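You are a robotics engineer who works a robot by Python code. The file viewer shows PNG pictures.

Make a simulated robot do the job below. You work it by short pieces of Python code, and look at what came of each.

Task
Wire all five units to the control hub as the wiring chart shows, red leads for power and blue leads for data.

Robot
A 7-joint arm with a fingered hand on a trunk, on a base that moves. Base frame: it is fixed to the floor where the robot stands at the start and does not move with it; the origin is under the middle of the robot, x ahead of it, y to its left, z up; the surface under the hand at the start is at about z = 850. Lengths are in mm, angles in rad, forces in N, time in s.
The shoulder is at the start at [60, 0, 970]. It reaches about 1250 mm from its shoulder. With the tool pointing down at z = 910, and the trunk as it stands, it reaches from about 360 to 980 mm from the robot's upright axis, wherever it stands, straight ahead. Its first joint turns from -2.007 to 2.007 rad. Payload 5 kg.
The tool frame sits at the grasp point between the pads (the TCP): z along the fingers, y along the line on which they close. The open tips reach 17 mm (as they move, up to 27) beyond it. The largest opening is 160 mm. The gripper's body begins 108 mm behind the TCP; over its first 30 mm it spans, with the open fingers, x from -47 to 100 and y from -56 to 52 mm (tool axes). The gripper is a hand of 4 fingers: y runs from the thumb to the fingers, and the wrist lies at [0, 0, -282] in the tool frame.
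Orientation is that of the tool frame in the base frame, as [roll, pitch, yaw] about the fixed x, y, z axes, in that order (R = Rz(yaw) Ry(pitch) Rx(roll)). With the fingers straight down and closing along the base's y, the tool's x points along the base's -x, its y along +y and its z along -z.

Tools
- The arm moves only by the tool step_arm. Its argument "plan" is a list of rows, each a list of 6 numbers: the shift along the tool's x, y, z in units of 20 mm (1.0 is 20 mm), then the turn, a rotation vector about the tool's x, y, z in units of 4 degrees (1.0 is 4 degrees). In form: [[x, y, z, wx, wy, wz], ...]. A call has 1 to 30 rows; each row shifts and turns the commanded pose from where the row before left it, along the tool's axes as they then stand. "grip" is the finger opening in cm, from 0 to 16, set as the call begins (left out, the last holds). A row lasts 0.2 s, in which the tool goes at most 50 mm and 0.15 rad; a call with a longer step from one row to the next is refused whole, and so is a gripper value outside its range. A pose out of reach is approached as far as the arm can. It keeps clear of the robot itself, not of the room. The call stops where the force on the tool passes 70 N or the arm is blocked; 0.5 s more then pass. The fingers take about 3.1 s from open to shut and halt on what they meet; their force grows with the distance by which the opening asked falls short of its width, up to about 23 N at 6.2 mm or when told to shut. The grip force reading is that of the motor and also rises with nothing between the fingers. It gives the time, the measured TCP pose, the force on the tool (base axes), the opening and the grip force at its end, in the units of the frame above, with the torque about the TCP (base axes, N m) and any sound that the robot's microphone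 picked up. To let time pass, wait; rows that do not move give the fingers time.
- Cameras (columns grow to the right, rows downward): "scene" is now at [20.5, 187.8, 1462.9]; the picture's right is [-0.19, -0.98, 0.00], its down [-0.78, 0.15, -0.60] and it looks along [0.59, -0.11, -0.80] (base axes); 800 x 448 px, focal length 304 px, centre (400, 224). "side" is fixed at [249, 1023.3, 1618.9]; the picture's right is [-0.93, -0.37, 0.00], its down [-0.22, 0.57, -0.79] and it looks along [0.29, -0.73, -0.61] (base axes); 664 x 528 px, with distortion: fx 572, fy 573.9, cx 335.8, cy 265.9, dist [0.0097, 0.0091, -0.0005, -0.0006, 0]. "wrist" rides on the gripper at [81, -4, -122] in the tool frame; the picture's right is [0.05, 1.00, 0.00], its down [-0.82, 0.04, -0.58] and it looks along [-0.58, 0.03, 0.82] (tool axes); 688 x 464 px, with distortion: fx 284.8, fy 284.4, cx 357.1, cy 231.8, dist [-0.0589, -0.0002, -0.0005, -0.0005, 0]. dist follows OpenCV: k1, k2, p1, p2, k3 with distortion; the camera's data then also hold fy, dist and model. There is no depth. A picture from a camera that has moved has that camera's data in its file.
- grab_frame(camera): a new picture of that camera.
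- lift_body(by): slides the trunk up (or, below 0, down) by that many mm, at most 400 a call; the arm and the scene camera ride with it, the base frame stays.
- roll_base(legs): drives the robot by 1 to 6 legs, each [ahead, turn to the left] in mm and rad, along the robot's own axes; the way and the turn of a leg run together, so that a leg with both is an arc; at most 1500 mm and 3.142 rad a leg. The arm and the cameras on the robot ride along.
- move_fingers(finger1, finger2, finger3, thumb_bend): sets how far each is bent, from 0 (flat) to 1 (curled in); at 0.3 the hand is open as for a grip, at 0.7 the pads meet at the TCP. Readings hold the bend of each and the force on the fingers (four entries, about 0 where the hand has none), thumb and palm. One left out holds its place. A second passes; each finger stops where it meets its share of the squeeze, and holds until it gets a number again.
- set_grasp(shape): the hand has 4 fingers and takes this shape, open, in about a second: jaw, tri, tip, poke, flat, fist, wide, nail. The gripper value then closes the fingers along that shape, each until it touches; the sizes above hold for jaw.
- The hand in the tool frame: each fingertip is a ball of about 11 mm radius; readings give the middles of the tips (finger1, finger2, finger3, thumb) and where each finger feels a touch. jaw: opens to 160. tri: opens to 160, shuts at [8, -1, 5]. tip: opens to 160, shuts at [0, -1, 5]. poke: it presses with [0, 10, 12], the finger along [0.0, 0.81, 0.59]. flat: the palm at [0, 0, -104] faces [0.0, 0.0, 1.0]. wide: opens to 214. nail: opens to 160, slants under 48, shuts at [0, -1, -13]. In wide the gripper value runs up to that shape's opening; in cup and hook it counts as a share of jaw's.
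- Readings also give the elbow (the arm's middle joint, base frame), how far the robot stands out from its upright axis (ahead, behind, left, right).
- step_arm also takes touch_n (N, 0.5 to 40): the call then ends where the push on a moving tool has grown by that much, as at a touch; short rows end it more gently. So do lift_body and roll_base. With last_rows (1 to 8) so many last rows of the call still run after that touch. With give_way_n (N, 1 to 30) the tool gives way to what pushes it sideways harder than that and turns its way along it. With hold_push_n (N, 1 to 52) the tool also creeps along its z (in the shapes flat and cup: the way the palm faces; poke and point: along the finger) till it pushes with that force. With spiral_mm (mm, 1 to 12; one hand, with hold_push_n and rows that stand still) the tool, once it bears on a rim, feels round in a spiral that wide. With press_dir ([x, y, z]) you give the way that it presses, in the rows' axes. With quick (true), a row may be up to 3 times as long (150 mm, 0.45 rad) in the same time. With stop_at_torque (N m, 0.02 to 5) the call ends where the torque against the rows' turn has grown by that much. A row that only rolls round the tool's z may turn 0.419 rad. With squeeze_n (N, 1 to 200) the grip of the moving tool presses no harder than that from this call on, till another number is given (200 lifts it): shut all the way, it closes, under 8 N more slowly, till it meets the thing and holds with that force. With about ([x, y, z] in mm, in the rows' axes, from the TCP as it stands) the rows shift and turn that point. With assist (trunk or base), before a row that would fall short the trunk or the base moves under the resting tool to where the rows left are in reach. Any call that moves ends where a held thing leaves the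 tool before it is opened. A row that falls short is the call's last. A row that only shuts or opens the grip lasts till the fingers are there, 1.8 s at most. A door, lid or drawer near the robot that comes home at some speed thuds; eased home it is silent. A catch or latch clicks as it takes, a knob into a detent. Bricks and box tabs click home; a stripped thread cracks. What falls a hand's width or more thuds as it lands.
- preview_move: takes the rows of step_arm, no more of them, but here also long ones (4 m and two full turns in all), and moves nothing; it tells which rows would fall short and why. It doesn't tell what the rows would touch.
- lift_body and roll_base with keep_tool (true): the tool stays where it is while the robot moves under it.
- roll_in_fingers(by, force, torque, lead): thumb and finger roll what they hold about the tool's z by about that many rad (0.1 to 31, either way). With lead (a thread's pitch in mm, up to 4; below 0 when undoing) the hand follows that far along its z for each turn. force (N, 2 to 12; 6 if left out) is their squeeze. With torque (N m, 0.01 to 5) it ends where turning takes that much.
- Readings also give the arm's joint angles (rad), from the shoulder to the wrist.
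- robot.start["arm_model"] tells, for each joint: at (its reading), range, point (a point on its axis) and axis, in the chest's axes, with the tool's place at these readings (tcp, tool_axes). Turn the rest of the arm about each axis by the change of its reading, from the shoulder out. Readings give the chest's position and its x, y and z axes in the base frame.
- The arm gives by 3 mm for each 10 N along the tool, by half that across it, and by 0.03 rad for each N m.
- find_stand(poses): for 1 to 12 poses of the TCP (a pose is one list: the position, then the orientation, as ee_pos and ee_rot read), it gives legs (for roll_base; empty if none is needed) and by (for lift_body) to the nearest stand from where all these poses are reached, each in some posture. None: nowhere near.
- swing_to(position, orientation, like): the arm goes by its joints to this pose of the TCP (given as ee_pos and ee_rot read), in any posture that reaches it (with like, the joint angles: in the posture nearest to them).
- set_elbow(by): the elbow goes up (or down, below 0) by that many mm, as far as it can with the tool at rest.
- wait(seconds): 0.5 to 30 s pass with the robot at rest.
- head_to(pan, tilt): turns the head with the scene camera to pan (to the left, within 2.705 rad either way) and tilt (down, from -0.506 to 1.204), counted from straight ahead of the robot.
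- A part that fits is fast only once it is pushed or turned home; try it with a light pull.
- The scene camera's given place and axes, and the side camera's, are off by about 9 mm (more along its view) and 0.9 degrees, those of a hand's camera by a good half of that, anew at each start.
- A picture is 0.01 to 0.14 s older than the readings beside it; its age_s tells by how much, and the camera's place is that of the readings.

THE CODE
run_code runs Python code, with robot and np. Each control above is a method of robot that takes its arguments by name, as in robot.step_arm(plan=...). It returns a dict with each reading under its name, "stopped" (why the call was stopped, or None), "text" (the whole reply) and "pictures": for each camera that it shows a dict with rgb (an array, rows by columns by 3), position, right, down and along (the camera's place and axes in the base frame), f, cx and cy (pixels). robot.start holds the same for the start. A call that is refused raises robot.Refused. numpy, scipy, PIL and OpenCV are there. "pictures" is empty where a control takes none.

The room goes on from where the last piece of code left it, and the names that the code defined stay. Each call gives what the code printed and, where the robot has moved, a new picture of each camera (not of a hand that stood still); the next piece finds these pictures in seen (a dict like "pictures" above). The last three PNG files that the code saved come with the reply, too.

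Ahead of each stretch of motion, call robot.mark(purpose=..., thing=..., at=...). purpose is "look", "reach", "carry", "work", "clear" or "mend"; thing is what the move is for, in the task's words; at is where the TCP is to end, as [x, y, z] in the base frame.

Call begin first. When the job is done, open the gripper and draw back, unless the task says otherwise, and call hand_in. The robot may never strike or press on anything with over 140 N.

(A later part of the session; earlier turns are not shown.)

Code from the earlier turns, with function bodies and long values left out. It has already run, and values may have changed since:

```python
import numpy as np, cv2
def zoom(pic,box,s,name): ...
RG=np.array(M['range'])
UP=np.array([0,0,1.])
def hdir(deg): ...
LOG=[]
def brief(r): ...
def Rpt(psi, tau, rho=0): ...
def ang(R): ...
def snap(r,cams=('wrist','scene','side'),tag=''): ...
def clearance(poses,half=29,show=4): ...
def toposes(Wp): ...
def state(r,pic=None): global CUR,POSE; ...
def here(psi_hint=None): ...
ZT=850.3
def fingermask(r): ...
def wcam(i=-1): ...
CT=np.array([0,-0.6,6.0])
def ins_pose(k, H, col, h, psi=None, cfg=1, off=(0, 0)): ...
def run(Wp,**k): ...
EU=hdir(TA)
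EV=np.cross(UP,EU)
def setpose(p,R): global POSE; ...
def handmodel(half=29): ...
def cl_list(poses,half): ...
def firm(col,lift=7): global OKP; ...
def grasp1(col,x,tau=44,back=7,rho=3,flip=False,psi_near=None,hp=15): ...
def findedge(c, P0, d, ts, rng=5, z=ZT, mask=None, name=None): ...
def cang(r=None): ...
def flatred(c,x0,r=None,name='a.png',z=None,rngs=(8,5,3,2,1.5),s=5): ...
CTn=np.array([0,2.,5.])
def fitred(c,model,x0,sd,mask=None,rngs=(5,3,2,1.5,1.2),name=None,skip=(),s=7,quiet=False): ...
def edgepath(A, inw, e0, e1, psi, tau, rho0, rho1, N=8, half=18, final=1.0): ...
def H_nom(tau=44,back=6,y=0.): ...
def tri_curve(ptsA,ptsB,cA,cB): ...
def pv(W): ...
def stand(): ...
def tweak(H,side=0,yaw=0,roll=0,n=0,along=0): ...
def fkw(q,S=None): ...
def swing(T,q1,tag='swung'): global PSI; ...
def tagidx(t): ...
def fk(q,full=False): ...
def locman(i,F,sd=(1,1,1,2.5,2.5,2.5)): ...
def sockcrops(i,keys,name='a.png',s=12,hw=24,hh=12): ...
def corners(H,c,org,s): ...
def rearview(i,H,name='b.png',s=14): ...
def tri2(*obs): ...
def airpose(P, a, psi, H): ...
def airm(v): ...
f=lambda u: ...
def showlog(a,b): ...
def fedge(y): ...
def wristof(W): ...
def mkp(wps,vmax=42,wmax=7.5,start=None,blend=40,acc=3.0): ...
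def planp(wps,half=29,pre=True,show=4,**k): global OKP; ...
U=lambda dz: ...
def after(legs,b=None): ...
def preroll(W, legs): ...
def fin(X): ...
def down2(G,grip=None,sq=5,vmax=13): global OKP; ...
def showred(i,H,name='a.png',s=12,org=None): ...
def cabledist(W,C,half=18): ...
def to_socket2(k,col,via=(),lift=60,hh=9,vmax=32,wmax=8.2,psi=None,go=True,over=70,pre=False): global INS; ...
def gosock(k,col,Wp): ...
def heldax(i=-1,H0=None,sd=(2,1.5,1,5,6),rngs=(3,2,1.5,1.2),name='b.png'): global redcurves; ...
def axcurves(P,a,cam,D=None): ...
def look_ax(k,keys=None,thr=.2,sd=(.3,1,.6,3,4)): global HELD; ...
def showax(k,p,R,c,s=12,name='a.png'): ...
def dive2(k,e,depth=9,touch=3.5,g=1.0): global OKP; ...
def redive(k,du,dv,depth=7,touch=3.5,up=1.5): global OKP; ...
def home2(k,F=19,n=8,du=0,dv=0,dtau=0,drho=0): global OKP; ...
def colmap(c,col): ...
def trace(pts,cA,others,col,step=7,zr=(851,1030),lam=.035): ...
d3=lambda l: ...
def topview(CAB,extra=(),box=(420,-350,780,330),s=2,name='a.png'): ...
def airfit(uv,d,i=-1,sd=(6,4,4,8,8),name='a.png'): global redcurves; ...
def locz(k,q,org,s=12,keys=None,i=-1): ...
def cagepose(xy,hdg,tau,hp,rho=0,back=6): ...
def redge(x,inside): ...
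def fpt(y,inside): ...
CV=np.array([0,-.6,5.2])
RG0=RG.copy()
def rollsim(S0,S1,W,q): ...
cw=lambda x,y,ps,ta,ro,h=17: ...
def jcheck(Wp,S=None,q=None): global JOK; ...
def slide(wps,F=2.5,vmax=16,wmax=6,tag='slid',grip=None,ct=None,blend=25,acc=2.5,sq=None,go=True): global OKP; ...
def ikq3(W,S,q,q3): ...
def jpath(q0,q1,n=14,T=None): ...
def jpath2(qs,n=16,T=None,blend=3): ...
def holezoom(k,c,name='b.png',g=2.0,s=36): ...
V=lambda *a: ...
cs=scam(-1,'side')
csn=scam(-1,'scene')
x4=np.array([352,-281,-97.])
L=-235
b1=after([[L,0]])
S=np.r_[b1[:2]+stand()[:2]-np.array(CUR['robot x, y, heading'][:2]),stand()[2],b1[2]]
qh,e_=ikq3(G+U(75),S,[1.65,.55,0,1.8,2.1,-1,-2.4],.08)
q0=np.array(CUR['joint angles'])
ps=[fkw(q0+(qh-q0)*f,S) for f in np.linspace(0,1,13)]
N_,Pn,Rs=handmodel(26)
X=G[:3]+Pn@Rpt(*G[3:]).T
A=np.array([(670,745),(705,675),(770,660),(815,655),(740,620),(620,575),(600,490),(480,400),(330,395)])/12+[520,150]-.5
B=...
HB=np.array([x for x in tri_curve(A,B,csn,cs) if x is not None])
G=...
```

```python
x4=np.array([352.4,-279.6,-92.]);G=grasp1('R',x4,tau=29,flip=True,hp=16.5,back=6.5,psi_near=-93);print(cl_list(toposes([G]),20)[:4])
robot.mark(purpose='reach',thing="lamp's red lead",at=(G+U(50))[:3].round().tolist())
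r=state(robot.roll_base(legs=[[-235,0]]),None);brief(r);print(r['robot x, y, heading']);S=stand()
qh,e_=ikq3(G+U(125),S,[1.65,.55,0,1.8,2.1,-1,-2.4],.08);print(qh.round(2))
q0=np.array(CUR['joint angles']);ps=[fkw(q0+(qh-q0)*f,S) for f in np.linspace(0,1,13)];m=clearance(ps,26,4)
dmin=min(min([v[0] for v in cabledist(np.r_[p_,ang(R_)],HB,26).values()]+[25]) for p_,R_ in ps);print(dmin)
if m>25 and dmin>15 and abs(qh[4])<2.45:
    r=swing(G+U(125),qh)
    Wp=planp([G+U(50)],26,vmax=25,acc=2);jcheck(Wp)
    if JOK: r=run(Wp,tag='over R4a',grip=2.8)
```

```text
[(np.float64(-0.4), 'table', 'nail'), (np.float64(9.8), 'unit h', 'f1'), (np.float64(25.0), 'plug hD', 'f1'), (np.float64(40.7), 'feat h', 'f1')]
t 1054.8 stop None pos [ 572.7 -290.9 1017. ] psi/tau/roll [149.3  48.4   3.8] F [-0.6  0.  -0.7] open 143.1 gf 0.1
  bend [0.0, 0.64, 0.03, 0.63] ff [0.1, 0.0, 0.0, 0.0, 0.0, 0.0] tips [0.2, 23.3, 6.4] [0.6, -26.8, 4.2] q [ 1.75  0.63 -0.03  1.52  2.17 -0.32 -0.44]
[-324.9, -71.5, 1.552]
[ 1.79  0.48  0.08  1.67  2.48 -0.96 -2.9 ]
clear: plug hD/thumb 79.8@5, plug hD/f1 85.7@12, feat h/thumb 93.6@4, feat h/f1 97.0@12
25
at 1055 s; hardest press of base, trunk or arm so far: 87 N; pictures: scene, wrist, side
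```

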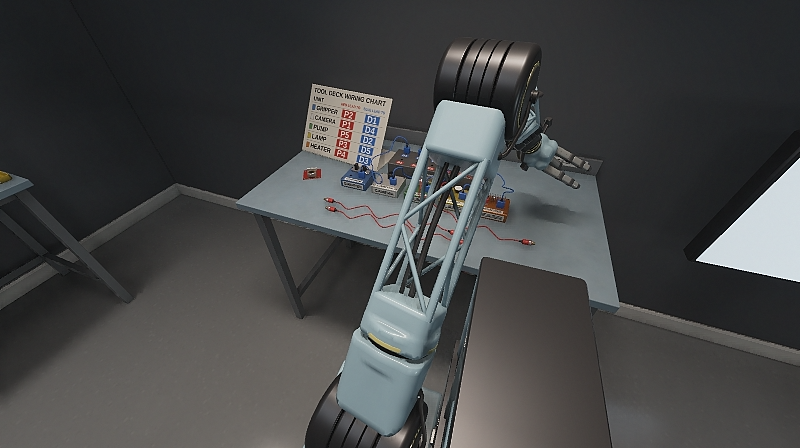

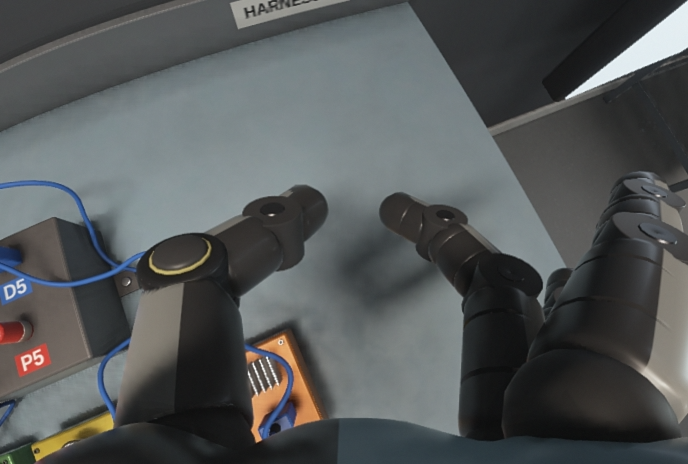

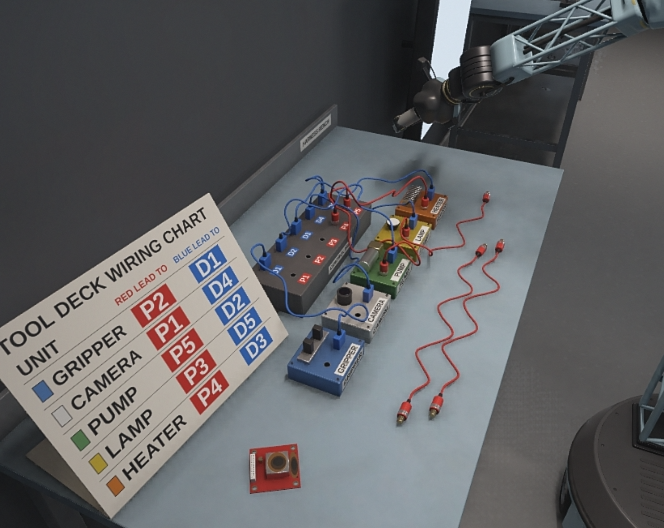

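```python
print(RG0 if 'RG0' in globals() else RG)
for tau in(29,33):
    G=grasp1('R',x4,tau=tau,flip=True,hp=16.5,back=6.5,psi_near=-93);Gh=grasp1('R',x4+[0,0,-4],tau=42,flip=True,hp=16.5,back=6.5,psi_near=-93)+U(120)
    qh,e_=ikq3(Gh,S,[1.65,.55,0,1.8,2.1,-1,-2.4],.08);print(tau,qh.round(2),cl_list(toposes([G]),20)[1])
    W=mkp([G+U(50),G],start=Gh);Q=jcheck(W,S,qh)
    E_=fpt(-240,11);G2=grasp1('R',[E_[0],E_[1],-94.3],tau=42,flip=True,hp=16.5,back=6.5,psi_near=-93);G3=G2+[-7,0,-6,0,0,23]
    W=mkp([G2,G3,G3+U(12)],start=G);Q=jcheck(W,S,Q[-1])
```

```text
[[ 1.09  1.95]
 [-0.31  2.71]
 [-2.57  2.57]
 [ 0.03  2.57]
 [-2.86  2.86]
 [-2.01  2.01]
 [-3.    3.  ]]
29 [ 1.71  0.54  0.08  1.68  2.23 -1.09 -2.61] (np.float64(9.8), 'unit h', 'f1')
q1 1.71..1.84 q2 0.54..0.63 q3 0.08..0.15 q4max 1.75 q5 2.23..2.34 |q6|min 0.82 q7 -2.73..-2.61 err 0.000 chest 0.15 end [ 1.83  0.63  0.13  1.75  2.31 -0.82 -2.69] 
q1 1.49..1.83 q2 0.41..0.63 q3 -0.14..0.13 q4max 2.37 q5 1.48..2.31 |q6|min 0.68 q7 -2.69..-1.43 err 0.000 chest 0.14 end [ 1.49  0.41 -0.14  2.37  1.48 -0.69 -1.43] 
33 [ 1.71  0.54  0.08  1.68  2.23 -1.09 -2.61] (np.float64(6.6), 'unit h', 'f1')
q1 1.71..1.79 q2 0.54..0.64 q3 0.08..0.12 q4max 1.76 q5 2.23..2.28 |q6|min 0.84 q7 -2.66..-2.61 err 0.000 chest 0.12 end [ 1.78  0.64  0.1   1.76  2.24 -0.84 -2.61] 
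q1 1.50..1.78 q2 0.41..0.64 q3 -0.12..0.10 q4max 2.37 q5 1.48..2.24 |q6|min 0.69 q7 -2.61..-1.43 err 0.000 chest 0.12 end [ 1.5   0.41 -0.12  2.37  1.48 -0.69 -1.43]
at 1055 s; hardest press of base, trunk or arm so far: 87 N; pictures: none, as the robot has not moved
```

```python
G=grasp1('R',x4,tau=29,flip=True,hp=16.5,back=6.5,psi_near=-93)
qh,e_=ikq3(Gh,S,[1.65,.55,0,1.8,2.1,-1,-2.4],.02);print(qh.round(2))
q0=np.array(CUR['joint angles']);ps=[fkw(q0+(qh-q0)*f,S) for f in np.linspace(0,1,13)];m=clearance(ps,26,4)
dmin=min(min([v[0] for v in cabledist(np.r_[p_,ang(R_)],HB,26).values()]+[25]) for p_,R_ in ps);print(dmin)
if m>25 and dmin>15:
    r=swing(Gh,qh)
    Wp=planp([G+U(50)],26,vmax=25,wmax=5,acc=2);jcheck(Wp)
    if JOK:
        r=run(Wp,tag='over R4a',grip=2.8)
        c=wcam(-1);x=flatred(c,x4,s=8);o,pts=findedge(c,fpt(-240,0),EV,np.arange(-70,90,15),mask=fingermask(CUR))
```

```text
[ 1.67  0.54  0.02  1.68  2.26 -1.07 -2.63]
clear: plug hD/thumb 61.8@5, feat h/thumb 78.2@4, plug hD/f1 80.3@12, unit h/thumb 83.3@6
25
t 1059.4 stop None pos [ 354.8 -269.1  991.5] psi/tau/roll [-95.2 -42.1   2.7] F [ 0.2 -0.4  0. ] open 143.1 gf 0.1
  bend [0.0, 0.64, 0.03, 0.63] ff [0.0, 0.0, 0.0, 0.1, 0.1, 0.0] tips [0.2, 23.3, 6.4] [0.6, -26.8, 4.2] q [ 1.67  0.55  0.02  1.68  2.26 -1.07 -2.63]
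clear: plug hD/f1 34.6@5, unit h/f1 38.2@5, feat h/f1 44.7@5, table/nail 49.3@5
5 rows; every row is in reach
q1 1.67..1.81 q2 0.55..0.57 q3 0.02..0.10 q4max 1.73 q5 2.27..2.39 |q6|min 0.87 q7 -2.78..-2.63 err 0.000 chest 0.13 end [ 1.81  0.57  0.1   1.73  2.39 -0.87 -2.78] 
t 1060.8 stop None pos [ 353.7 -271.1  920.9] psi/tau/roll [-90.6 -29.    3. ] F [ 0.1 -0.3 -0.1] open 26.9 gf 0.1
  bend [0.01, 0.63, 0.01, 0.63] ff [0.1, 0.1, 0.0, 0.0, 0.0, 0.0] tips [-0.2, 23.8, 6.1] [0.6, -26.8, 4.2] q [ 1.81  0.56  0.1   1.74  2.38 -0.86 -2.78]
  miss [ 0.68  0.57  0.23  0.31 -0.14  0.05] []
red fit [ 349.62 -278.57  -87.15] n 100 err 0.24
edge offsets [-1.1 -1.1 -1.4 -1.3 -1.1 -1.3 -1.2 -1.2 -4.7 -4.7 -4.7]
at 1061 s; hardest press of base, trunk or arm so far: 87 N; pictures: scene, wrist, side, a.png
```

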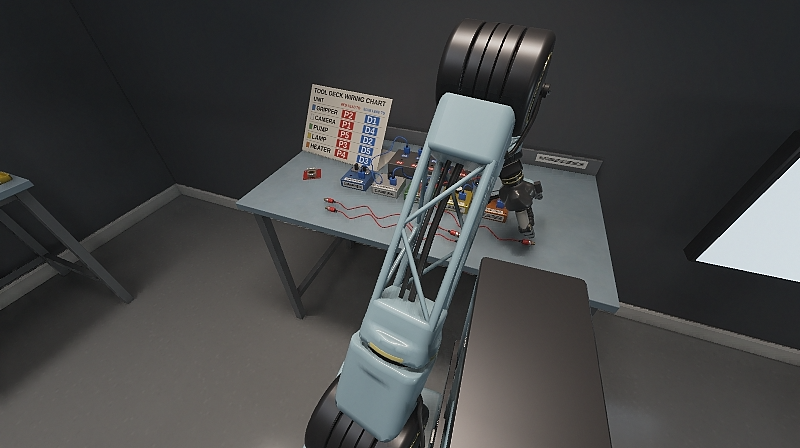

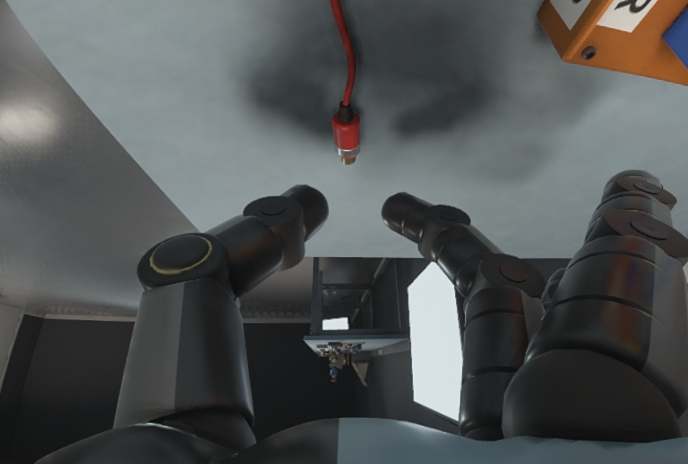

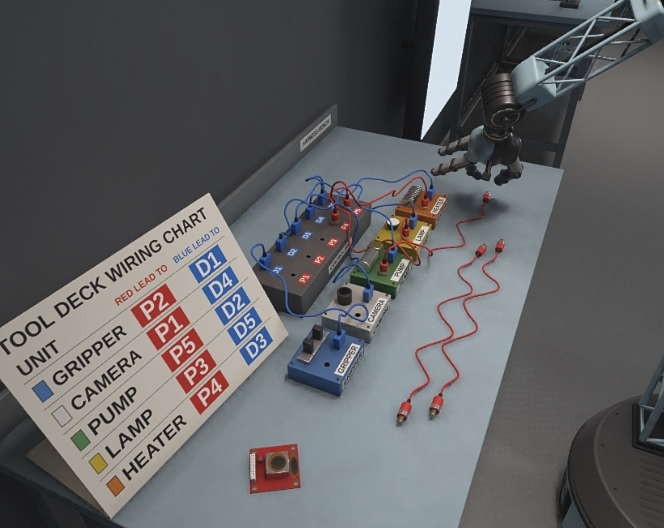

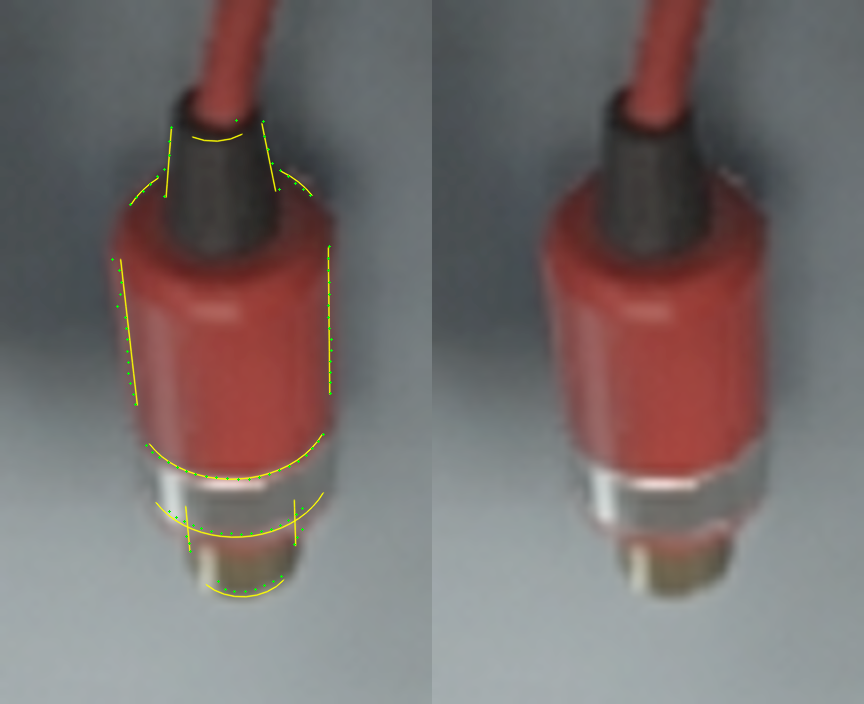

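```python
G=grasp1('R',[x[0],x[1],-91.5],tau=29,flip=True,hp=16.5,back=6.0,psi_near=-93);G[0]-=.4;print(G,cl_list(toposes([G]),20)[:3])
robot.mark(purpose='reach',thing="lamp's red lead",at=G[:3].round().tolist())
r=down2(G,grip=2.0);c=wcam(-1);x2=flatred(c,x,s=8,rngs=(3,2,1.5));p,R=POSE;d=(p+R@CT)-np.r_[x2[:2],ZT];print('pinch rel. plug: along %.1f side %.1f'%(d@hdir(x2[2]),d@hdir(x2[2]+90)))
```

```text
[ 350.17 -270.15  871.22  -90.5   -29.      3.  ] [(np.float64(-0.4), 'table', 'nail'), (np.float64(8.8), 'unit h', 'f1'), (np.float64(25.4), 'plug hD', 'f1')]
touch True [None, None, None, [8.4, -26.2, 18.2]] off [ 0.67  0.4   0.77  0.18 -0.11  0.03] pinch height 16.4 [0.0, 0.0, 0.0, 0.0, 1.2, 0.0] [-0.4, -0.4, 0.3] [-0.2, 21.8, 6.2] [0.3, -23.2, 4.0]
red fit [ 349.81 -279.91  -86.75] n 89 err 0.23
pinch rel. plug: along -7.2 side 1.1
at 1064 s; hardest press of base, trunk or arm so far: 87 N; pictures: scene, wrist, side, a.png
```

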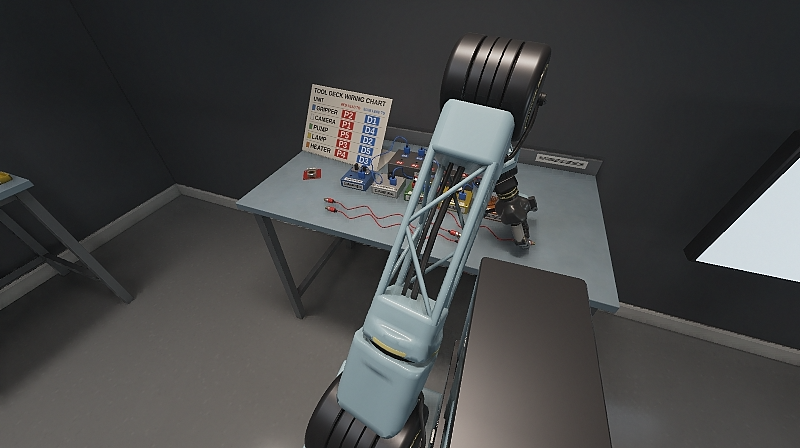

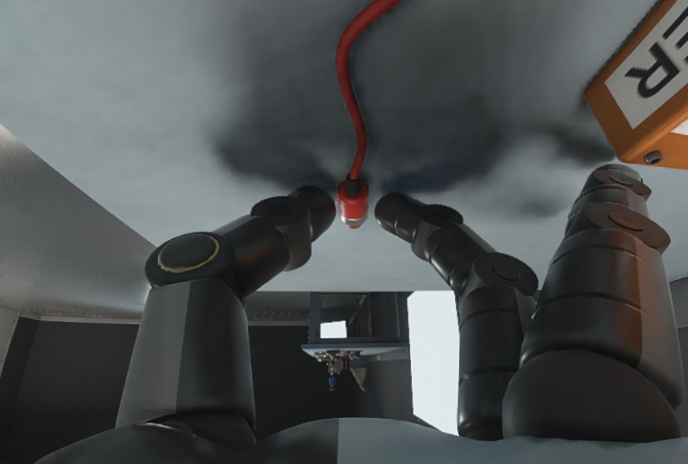

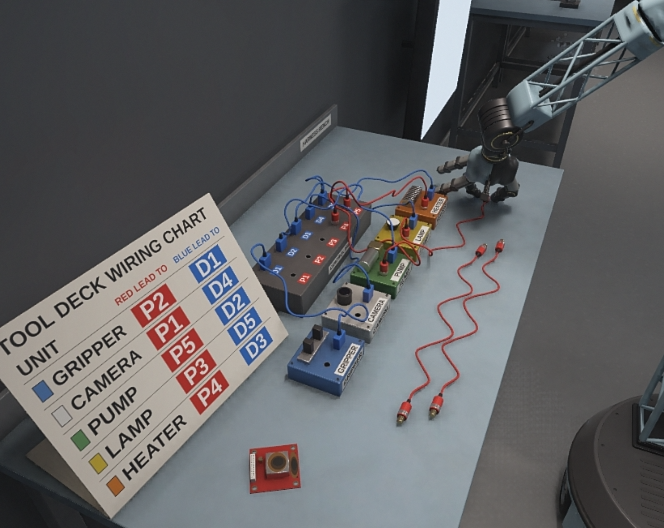

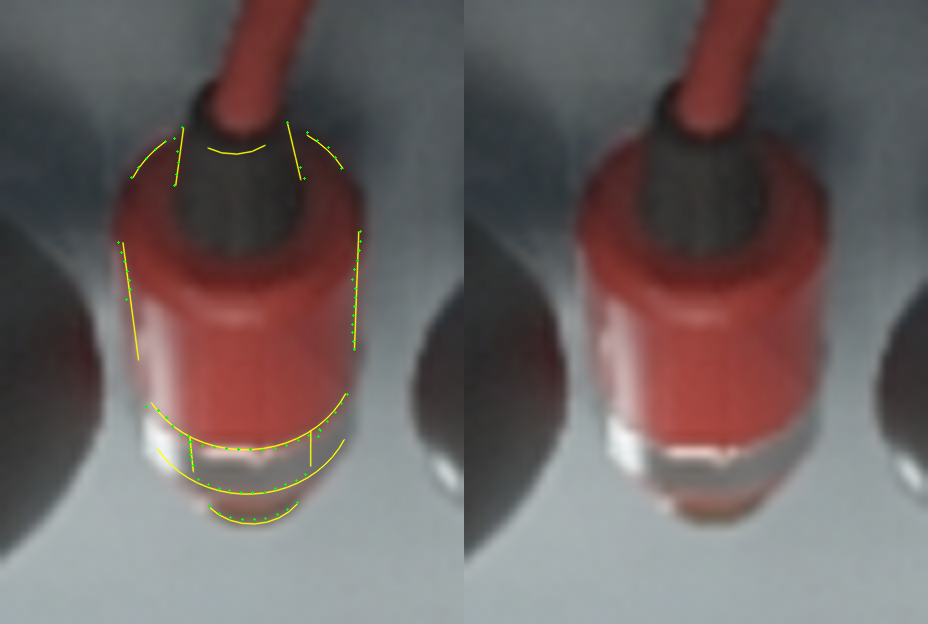

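```python
print(CTn,CV);b=here();c0=b[:3]+Rpt(*b[3:])@CTn;E_=fpt(-243,12.5);print(c0,E_)
Wp=slide([[c0[0]-25,c0[1]+2,-91,-31,3],[E_[0],E_[1],-93.3,-42,3]],ct=CTn,vmax=15,go=False)
Wp=np.vstack([Wp[0],Wp,Wp[-1]]);print(pv(Wp))
pd=(Rpt(*Wp[len(Wp)//2][3:]).T@-UP+Rpt(*Wp[0][3:]).T@-UP);pd/=np.linalg.norm(pd)
robot.mark(purpose='carry',thing="lamp's red lead",at=Wp[-1][:3].round().tolist())
r=run(Wp,tag='slid',hold_push_n=3,press_dir=pd.tolist(),grip=1.15,squeeze_n=4);cang();p,R=POSE;print('pinch',(p+R@CTn).round(1),'inside %.1f'%fin(p+R@CTn))
c=wcam(-1);x0=np.r_[(p+R@CT)[:2]+7*hdir(-93)[:2],-93];x3=flatred(c,x0,s=8,rngs=(5,3,2,1.5));d=(p+R@CT)-np.r_[x3[:2],ZT];print('pinch rel. plug: along %.1f side %.1f'%(d@hdir(x3[2]),d@hdir(x3[2]+90)),'plug inside',fin(x3))
o,pts=findedge(c,fpt(-243,0),EV,np.r_[np.arange(-90,-30,12),np.arange(15,70,10)],mask=fingermask(CUR))
```

```text
[0. 2. 5.] [ 0.  -0.6  5.2]
[ 353.06 -272.2   867.73] [ 204.31 -243.32  850.3 ]
q1 1.57..1.80 q2 0.48..0.62 q3 -0.07..0.09 q4max 2.16 q5 2.04..2.33 |q6|min 0.77 q7 -2.71..-2.22 err 0.000 chest 0.13 end [ 1.57  0.48 -0.07  2.16  2.04 -0.81 -2.22] 
13 rows [(np.float64(0.6), 'table', 'nail'), (np.float64(7.9), 'unit h', 'f1'), (np.float64(24.5), 'plug hD', 'f1')]
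every row is in reach
t 1068.4 stop None pos [ 200.6 -240.   869.7] psi/tau/roll [-93.5 -41.7   3.4] F [ 1.5 -1.   4.4] open 12.7 gf 1.8
  bend [0.15, 0.68, 0.16, 0.67] ff [1.6, 2.5, 0.0, 0.0, 1.0, 0.0] tips [-0.7, 14.6, 4.8] [-0.1, -18.5, 3.6] q [ 1.57  0.48 -0.06  2.17  2.03 -0.8  -2.21]
  miss [-0.2  -0.34 -1.96 -0.22  0.36  0.28] []
contact [([3.7, -7.2, 2.6], 32.1), ([2.9, 10.8, 5.0], 28.2)] ff [1.6, 2.5, 0.0, 0.0, 1.0, 0.0] F [1.5, -1.0, 4.4] z 869.7 gap 33.1
pinch [ 204.1 -243.6  865.8] inside 12.3
red fit [ 201.23 -249.41  -96.11] n 37 err 0.24
pinch rel. plug: along -5.3 side -0.3 plug inside 9.776838784274823
edge offsets [-0.4 -0.3 -0.5 -0.7 -0.  -0.1]
at 1068 s; hardest press of base, trunk or arm so far: 87 N; pictures: scene, wrist, side, a.png
```

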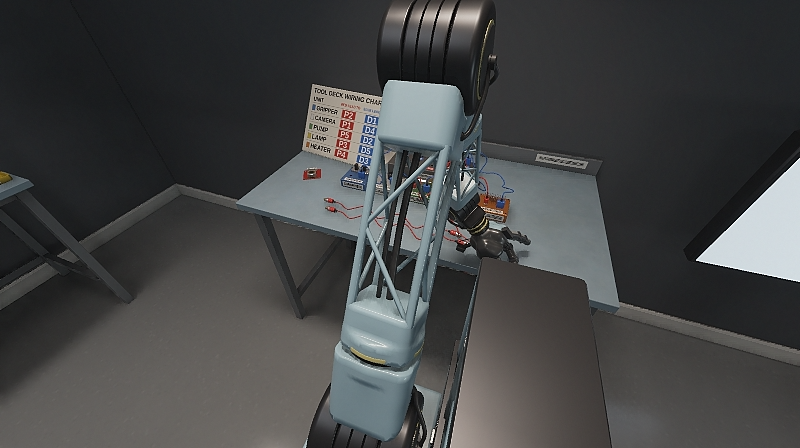

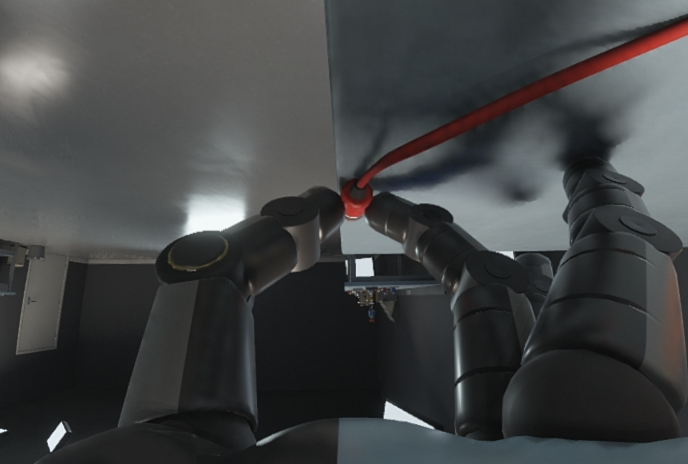

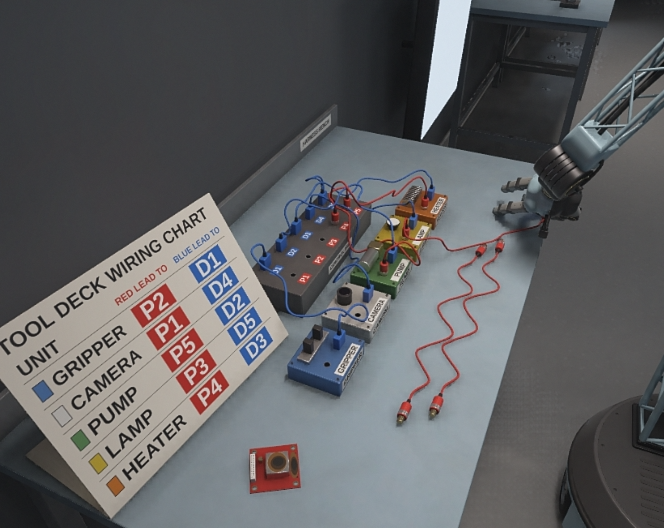

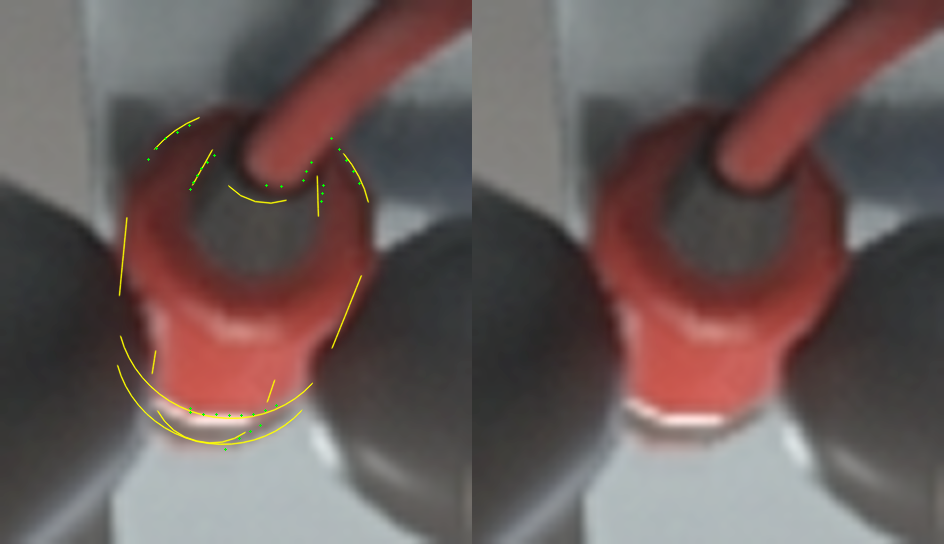

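```python
zoom(LOG[-1]['side'],(370,185,570,295),6,'a.png');zoom(LOG[-1]['scene'],(410,160,540,270),9,'b.png')
```

```text
at 1068 s; hardest press of base, trunk or arm so far: 87 N; pictures: a.png, b.png
```

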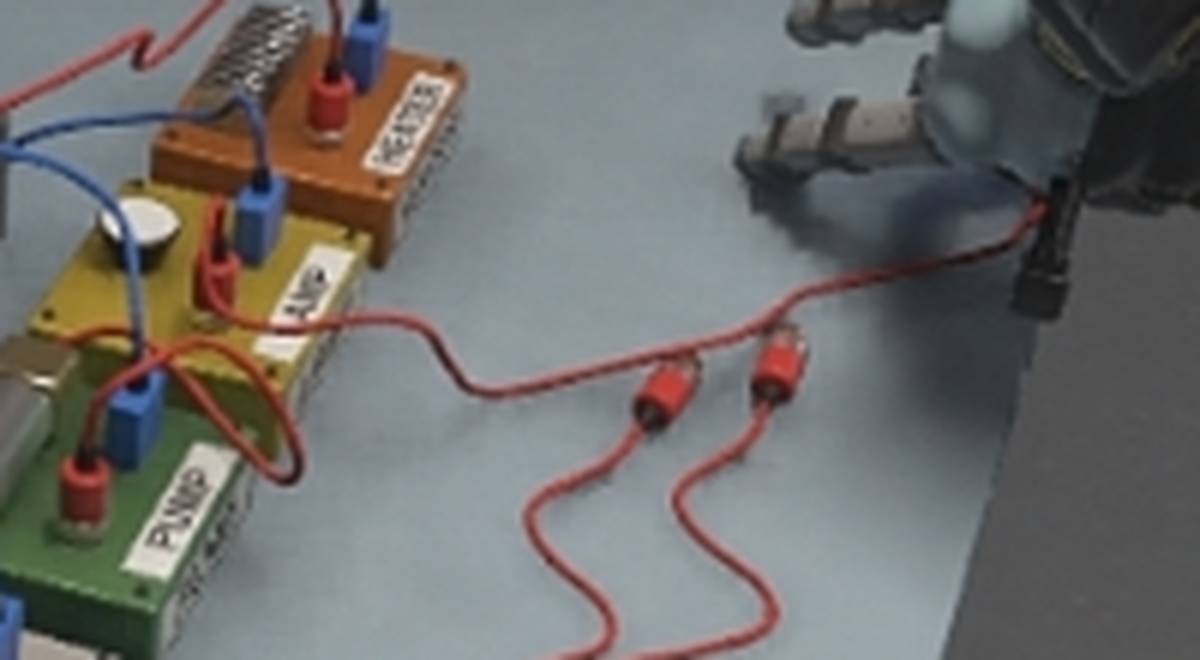

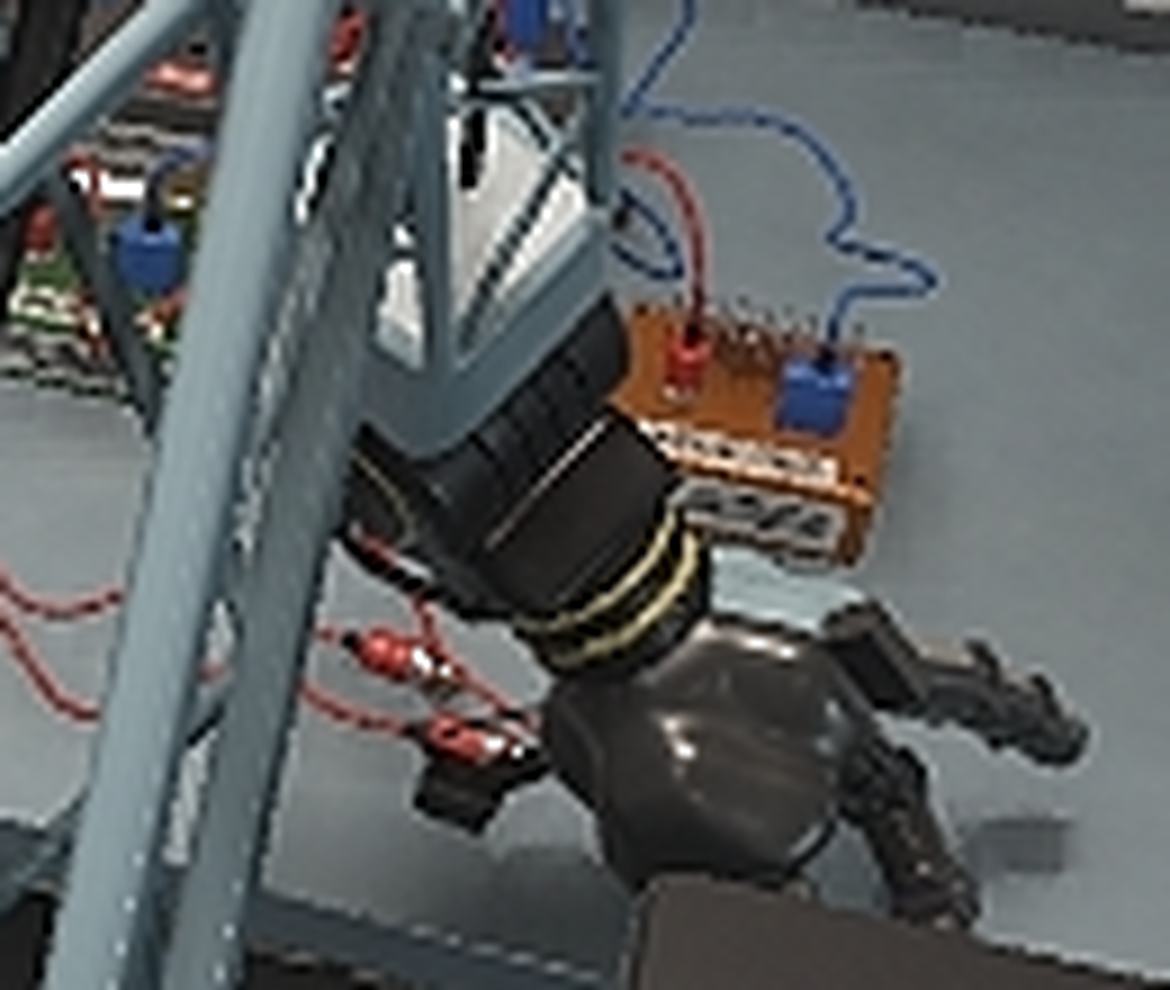

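```python
A=np.r_[x3[:2],ZT+7.9]-6*hdir(x3[2]);e0=fin(A)-.3;print(A,e0)
Wp=edgepath(A,EU,e0,4,-94,-42,3,26);b=here();print(np.round(Wp-b,1));Wp[0]=b;Wp=np.vstack([Wp,Wp[-1]]);jcheck(Wp);print(pv(Wp));OKP=JOK
robot.mark(purpose='reach',thing="lamp's red lead",at=Wp[-1][:3].round().tolist())
r=run(Wp,tag='edge',grip=1.46,squeeze_n=4);cang()
H1=heldax(-1,tweak(H_nom(-40,5,-1),yaw=-3),name='a.png');p,R=POSE;X=p+R@H1[0];print('plug',X.round(1),'inside %.1f height %.1f'%(fin(X),X[2]-ZT))
```

```text
[ 201.86 -243.44  858.2 ] 9.768640411195157
final offset 1.0
[[ 0.5  0.  -2.9 -0.5 -0.4 -0.3]
 [-0.5  0.1 -3.4 -0.5 -0.4  1.7]
 [-1.8  0.2 -4.2 -0.5 -0.4  4.4]
 [-3.3  0.3 -5.2 -0.5 -0.4  7.7]
 [-4.8  0.4 -6.3 -0.5 -0.4 11.2]
 [-6.3  0.5 -6.4 -0.5 -0.4 14.8]
 [-6.6  0.5 -6.4 -0.5 -0.4 18. ]
 [-6.8  0.5 -6.5 -0.5 -0.4 20.8]
 [-6.9  0.5 -6.5 -0.5 -0.4 22.7]]
q1 1.47..1.58 q2 0.45..0.48 q3 -0.18..-0.06 q4max 2.37 q5 1.44..2.03 |q6|min 0.66 q7 -2.21..-1.37 err 0.000 chest -0.00 end [ 1.47  0.45 -0.18  2.37  1.44 -0.67 -1.37] 
every row is in reach
t 1070.7 stop None pos [ 195.2 -239.1  863.7] psi/tau/roll [-93.6 -41.9  25.9] F [-0.2 -0.2  1.7] open 16.2 gf 2.7
  bend [0.08, 0.67, 0.13, 0.66] ff [0.1, 2.2, 0.1, 0.0, 2.0, 0.0] tips [0.1, 18.0, 5.6] [0.1, -19.2, 2.8] q [ 1.47  0.45 -0.17  2.37  1.44 -0.67 -1.37]
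  miss [ 0.83  0.7  -0.93  0.24  0.19 -0.25] []
contact [([1.1, -8.6, 0.7], 8.6), ([0.7, 11.2, 3.6], 18.1)] ff [0.1, 2.2, 0.1, 0.0, 2.0, 0.0] F [-0.2, -0.2, 1.7] z 863.7 gap 37.2
red fit [ 0.5  -0.58  0.38  2.01  1.23] n 76 err 0.16
held [-4.03 -0.6   8.75] tilt 38.8 yaw -5.0 tips [array([ -6.8, -18.1,   0.1]), array([-5.3, 19.1, -2.1])]
origin [332 184]
plug [ 196.5 -247.9  858.2] inside 5.0 height 7.9
at 1071 s; hardest press of base, trunk or arm so far: 87 N; pictures: scene, wrist, side, a.png
```

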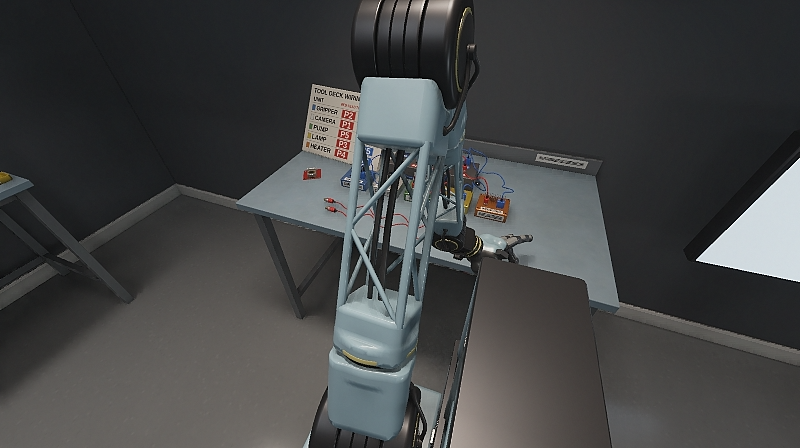

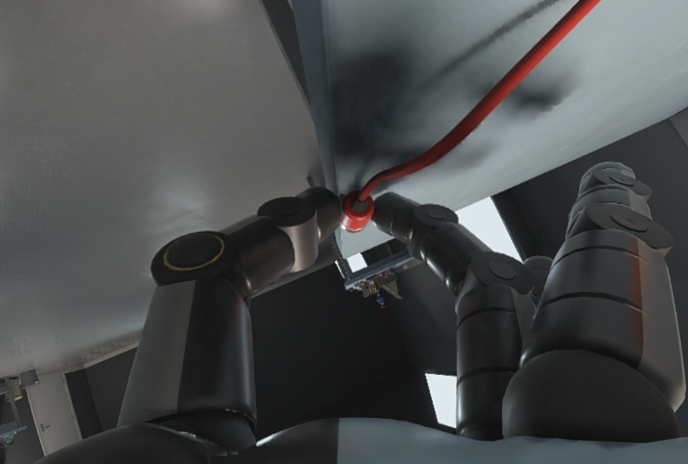

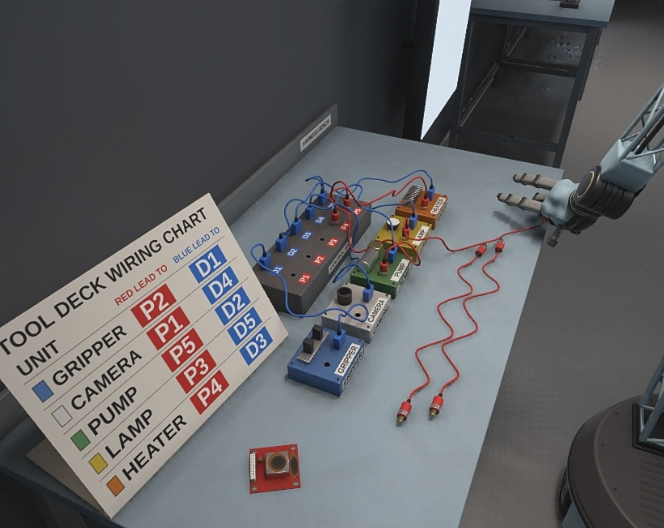

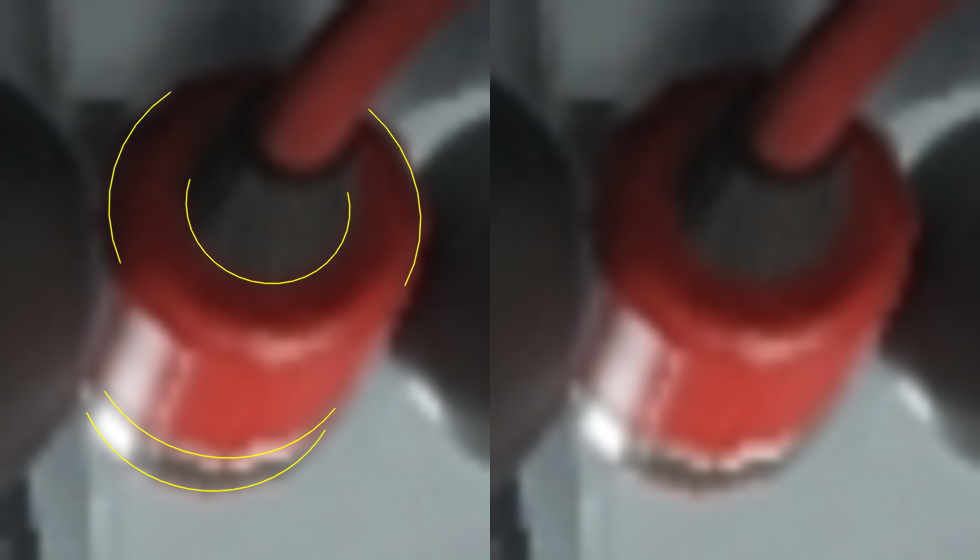

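```python
r=firm('R',10);cang();HELD=heldax(-1,H1,name='a.png')
```

```text
t 1073.4 stop None pos [ 193.4 -238.9  872.4] psi/tau/roll [-93.6 -41.9  25.9] F [ 0.14  0.   -0.04] open 131.6 gf 7.3
  bend [0.01, 0.67, 0.05, 0.66] ff [0.0, 7.6, 0.1, 0.1, 7.5, 0.0] tips [-0.2, 16.1, 5.8] [0.4, -18.3, 2.9] q [ 1.47  0.42 -0.18  2.38  1.46 -0.66 -1.4 ]
[None, [1.2, 9.4, 6.6], None, [1.0, -7.9, 6.2]]
contact [([1.4, -6.7, 0.8], 13.5), ([0.6, 10.4, 3.3], 17.9)] ff [0.0, 7.6, 0.1, 0.1, 7.5, 0.0] F [0.0, -0.2, -0.4] z 872.4 gap 34.4
red fit [ 0.01  0.35  0.29 -1.09  0.22] n 74 err 0.19
held [-3.84 -0.86  8.96] tilt 38.5 yaw -3.9 tips [array([ -6. , -16.6,  -0.2]), array([-5.9, 17.9, -2.1])]
origin [332 184]
at 1073 s; hardest press of base, trunk or arm so far: 87 N; pictures: scene, wrist, side, a.png
```

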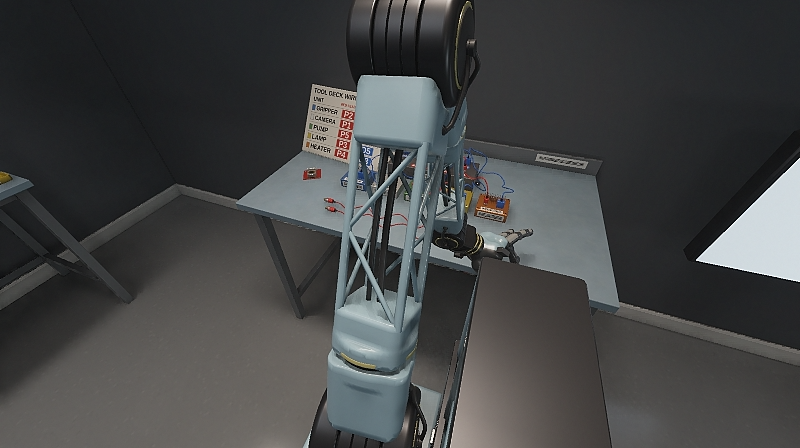

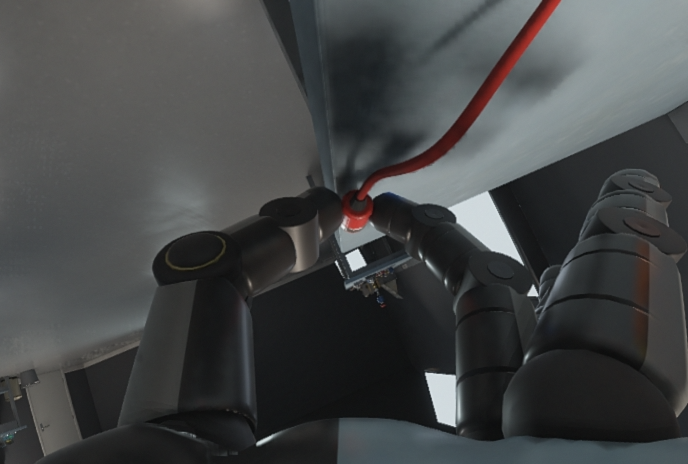

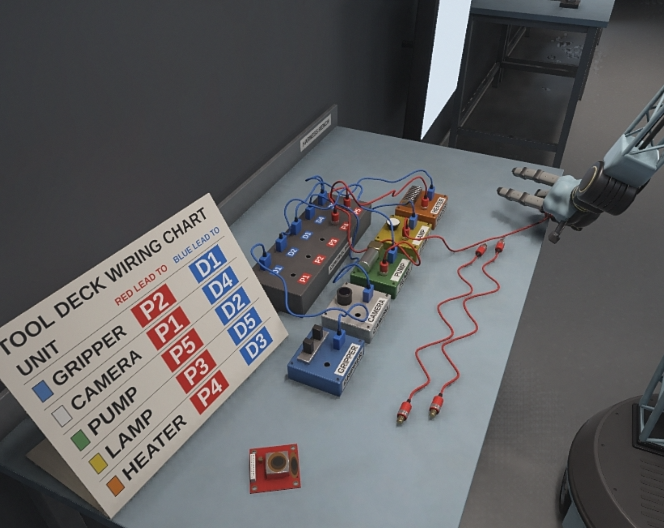

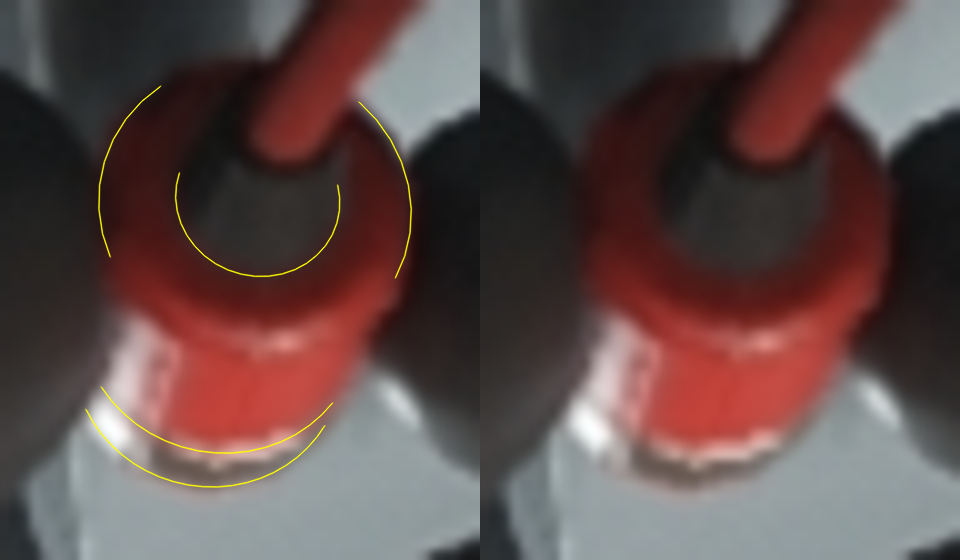

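```python
b=here()
for ps in(-15,-20,-25):
    I=ins_pose('P3',HELD,'R',9,psi=ps);I[3]+=360*np.round((b[3]-90-I[3])/360)
    M=np.r_[b[:3]+[45,25,130],b[3:]+[-10,10,0]]
    W=mkp([b+U(45),M,I+[-60,-10,175,0,0,0],I+U(135),I+U(-19)],vmax=36,wmax=8);print(ps,len(W),end=' ');jcheck(W);print('   ',[(round(float(a),1),b_,c_) for a,b_,c_ in cl_list(toposes([I-U(19.3)]),17)[:5]])
zoom(LOG[-1]['side'],(270,160,440,290),7,'a.png');zoom(LOG[338]['scene'],(450,140,560,230),10,'b.png')
```

```text
-15 27 q1 1.09..1.50 q2 0.22..0.82 q3 -0.34..-0.06 q4max 2.37 q5 1.47..2.50 |q6|min 0.28 q7 -2.02..-0.09 err 0.000 chest -0.01 end [ 1.09  0.82 -0.34  1.45  2.1  -0.28 -0.09] 
    [(3.4, 'hub', 'nail'), (20.3, 'plug P4', 'f2'), (25.6, 'plug P5', 'f1'), (34.6, 'feat p', 'f3'), (37.2, 'plug D3', 'nail')]
-20 27 q1 1.09..1.50 q2 0.22..0.83 q3 -0.32..-0.07 q4max 2.37 q5 1.47..2.44 |q6|min 0.38 q7 -2.01..-0.06 err 0.000 chest -0.02 end [ 1.09  0.83 -0.32  1.41  2.13 -0.38 -0.06] 
    [(3.4, 'hub', 'nail'), (23.1, 'plug P4', 'f2'), (30.7, 'plug P5', 'f1'), (31.0, 'feat p', 'f3'), (31.6, 'head', 'f3')]
-25 27 q1 1.09..1.50 q2 0.22..0.85 q3 -0.30..-0.07 q4max 2.37 q5 1.47..2.40 |q6|min 0.48 q7 -2.01..-0.04 err 0.000 chest -0.02 end [ 1.09  0.85 -0.3   1.36  2.16 -0.48 -0.04] 
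    [(3.4, 'hub', 'nail'), (25.3, 'plug P4', 'f2'), (27.9, 'feat p', 'f3'), (28.4, 'head', 'f3'), (30.3, 'unit l', 'f3')]
Traceback (most recent call last):
  File "code557", line 6, in <module>
    zoom(LOG[-1]['side'],(270,160,440,290),7,'a.png');zoom(LOG[338]['scene'],(450,140,560,230),10,'b.png')
         ~~~~~~~^^^^^^^^
KeyError: 'side'
at 1073 s; hardest press of base, trunk or arm so far: 87 N; pictures: none, as the robot has not moved
```

```python
b=here();M=np.r_[b[:3]+[60,15,170],b[3:]+[-12,12,-4]]
Wp=planp([b+U(40)+[5,0,0,0,0,0],M],18,vmax=30,wmax=6);jcheck(Wp)
I=ins_pose('P3',HELD,'R',9,psi=-25);I[3]+=360*np.round((b[3]-90-I[3])/360)
robot.mark(purpose='carry',thing='red lead to socket P3',at=(I+U(140))[:3].round().tolist())
if JOK:
    r=run(Wp,pics=False);cang()
    r=state(robot.roll_base(legs=[[170,0]]));brief(r);cang();print(r['robot x, y, heading'])
    snap(r,tag='rolled');HELD=heldax(-1,HELD,name='a.png')
    zoom(LOG[-1]['side'],(270,130,570,300),5,'b.png')
```

```text
clear: table/thumb 7.9@0, table/nail 12.1@1, table/f2 14.5@0, table/cam 37.4@0
9 rows; every row is in reach
q1 1.47..1.57 q2 0.20..0.42 q3 -0.18..-0.09 q4max 2.37 q5 1.47..2.32 |q6|min 0.66 q7 -2.31..-1.41 err 0.000 chest -0.00 end [ 1.57  0.2  -0.09  2.03  2.32 -0.81 -2.31] 
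t 1075.8 stop None pos [ 254.5 -222.8 1043.1] psi/tau/roll [-105.3  -30.5   21.9] F [ 0.5  0.  -0.5] open 129.0 gf 7.1
  bend [0.03, 0.67, 0.04, 0.66] ff [0.0, 7.3, 0.1, 0.0, 7.4, 0.1] tips [-0.2, 16.1, 5.8] [0.4, -18.3, 2.9] q [ 1.55  0.21 -0.1   2.04  2.31 -0.81 -2.3 ]
  miss [ 3.04  1.89 -0.66  0.35 -0.46  0.08] []
contact [([0.8, -7.5, 1.5], 12.8), ([0.7, 10.7, 2.9], 15.6)] ff [0.0, 7.3, 0.1, 0.0, 7.4, 0.1] F [0.5, 0.0, -0.5] z 1043.1 gap 34.4
t 1077.6 stop None pos [ 258.1  -48.2 1043.4] psi/tau/roll [-105.4  -30.    21.7] F [-0.3  0.2 -0.2] open 129.0 gf 7.1
  bend [0.03, 0.67, 0.04, 0.66] ff [0.0, 7.4, 0.0, 0.0, 7.4, 0.0] tips [-0.2, 16.1, 5.8] [0.4, -18.3, 2.9] q [ 1.55  0.21 -0.1   2.04  2.32 -0.81 -2.31]
contact [([1.0, -7.6, 1.4], 12.8), ([0.0, 9.7, 2.5], 14.5)] ff [0.0, 7.4, 0.0, 0.0, 7.4, 0.0] F [-0.3, 0.2, -0.2] z 1043.4 gap 34.4
[-323.5, 99.0, 1.553]
red fit [0.34 0.03 0.2  0.62 0.56] n 74 err 0.23
held [-4.01 -0.97  9.28] tilt 38.0 yaw -4.5 tips [array([ -6.5, -16.6,  -0.4]), array([-6. , 17.9, -2.3])]
origin [331 183]
at 1078 s; hardest press of base, trunk or arm so far: 87 N; pictures: scene, wrist, side, a.png, b.png
```

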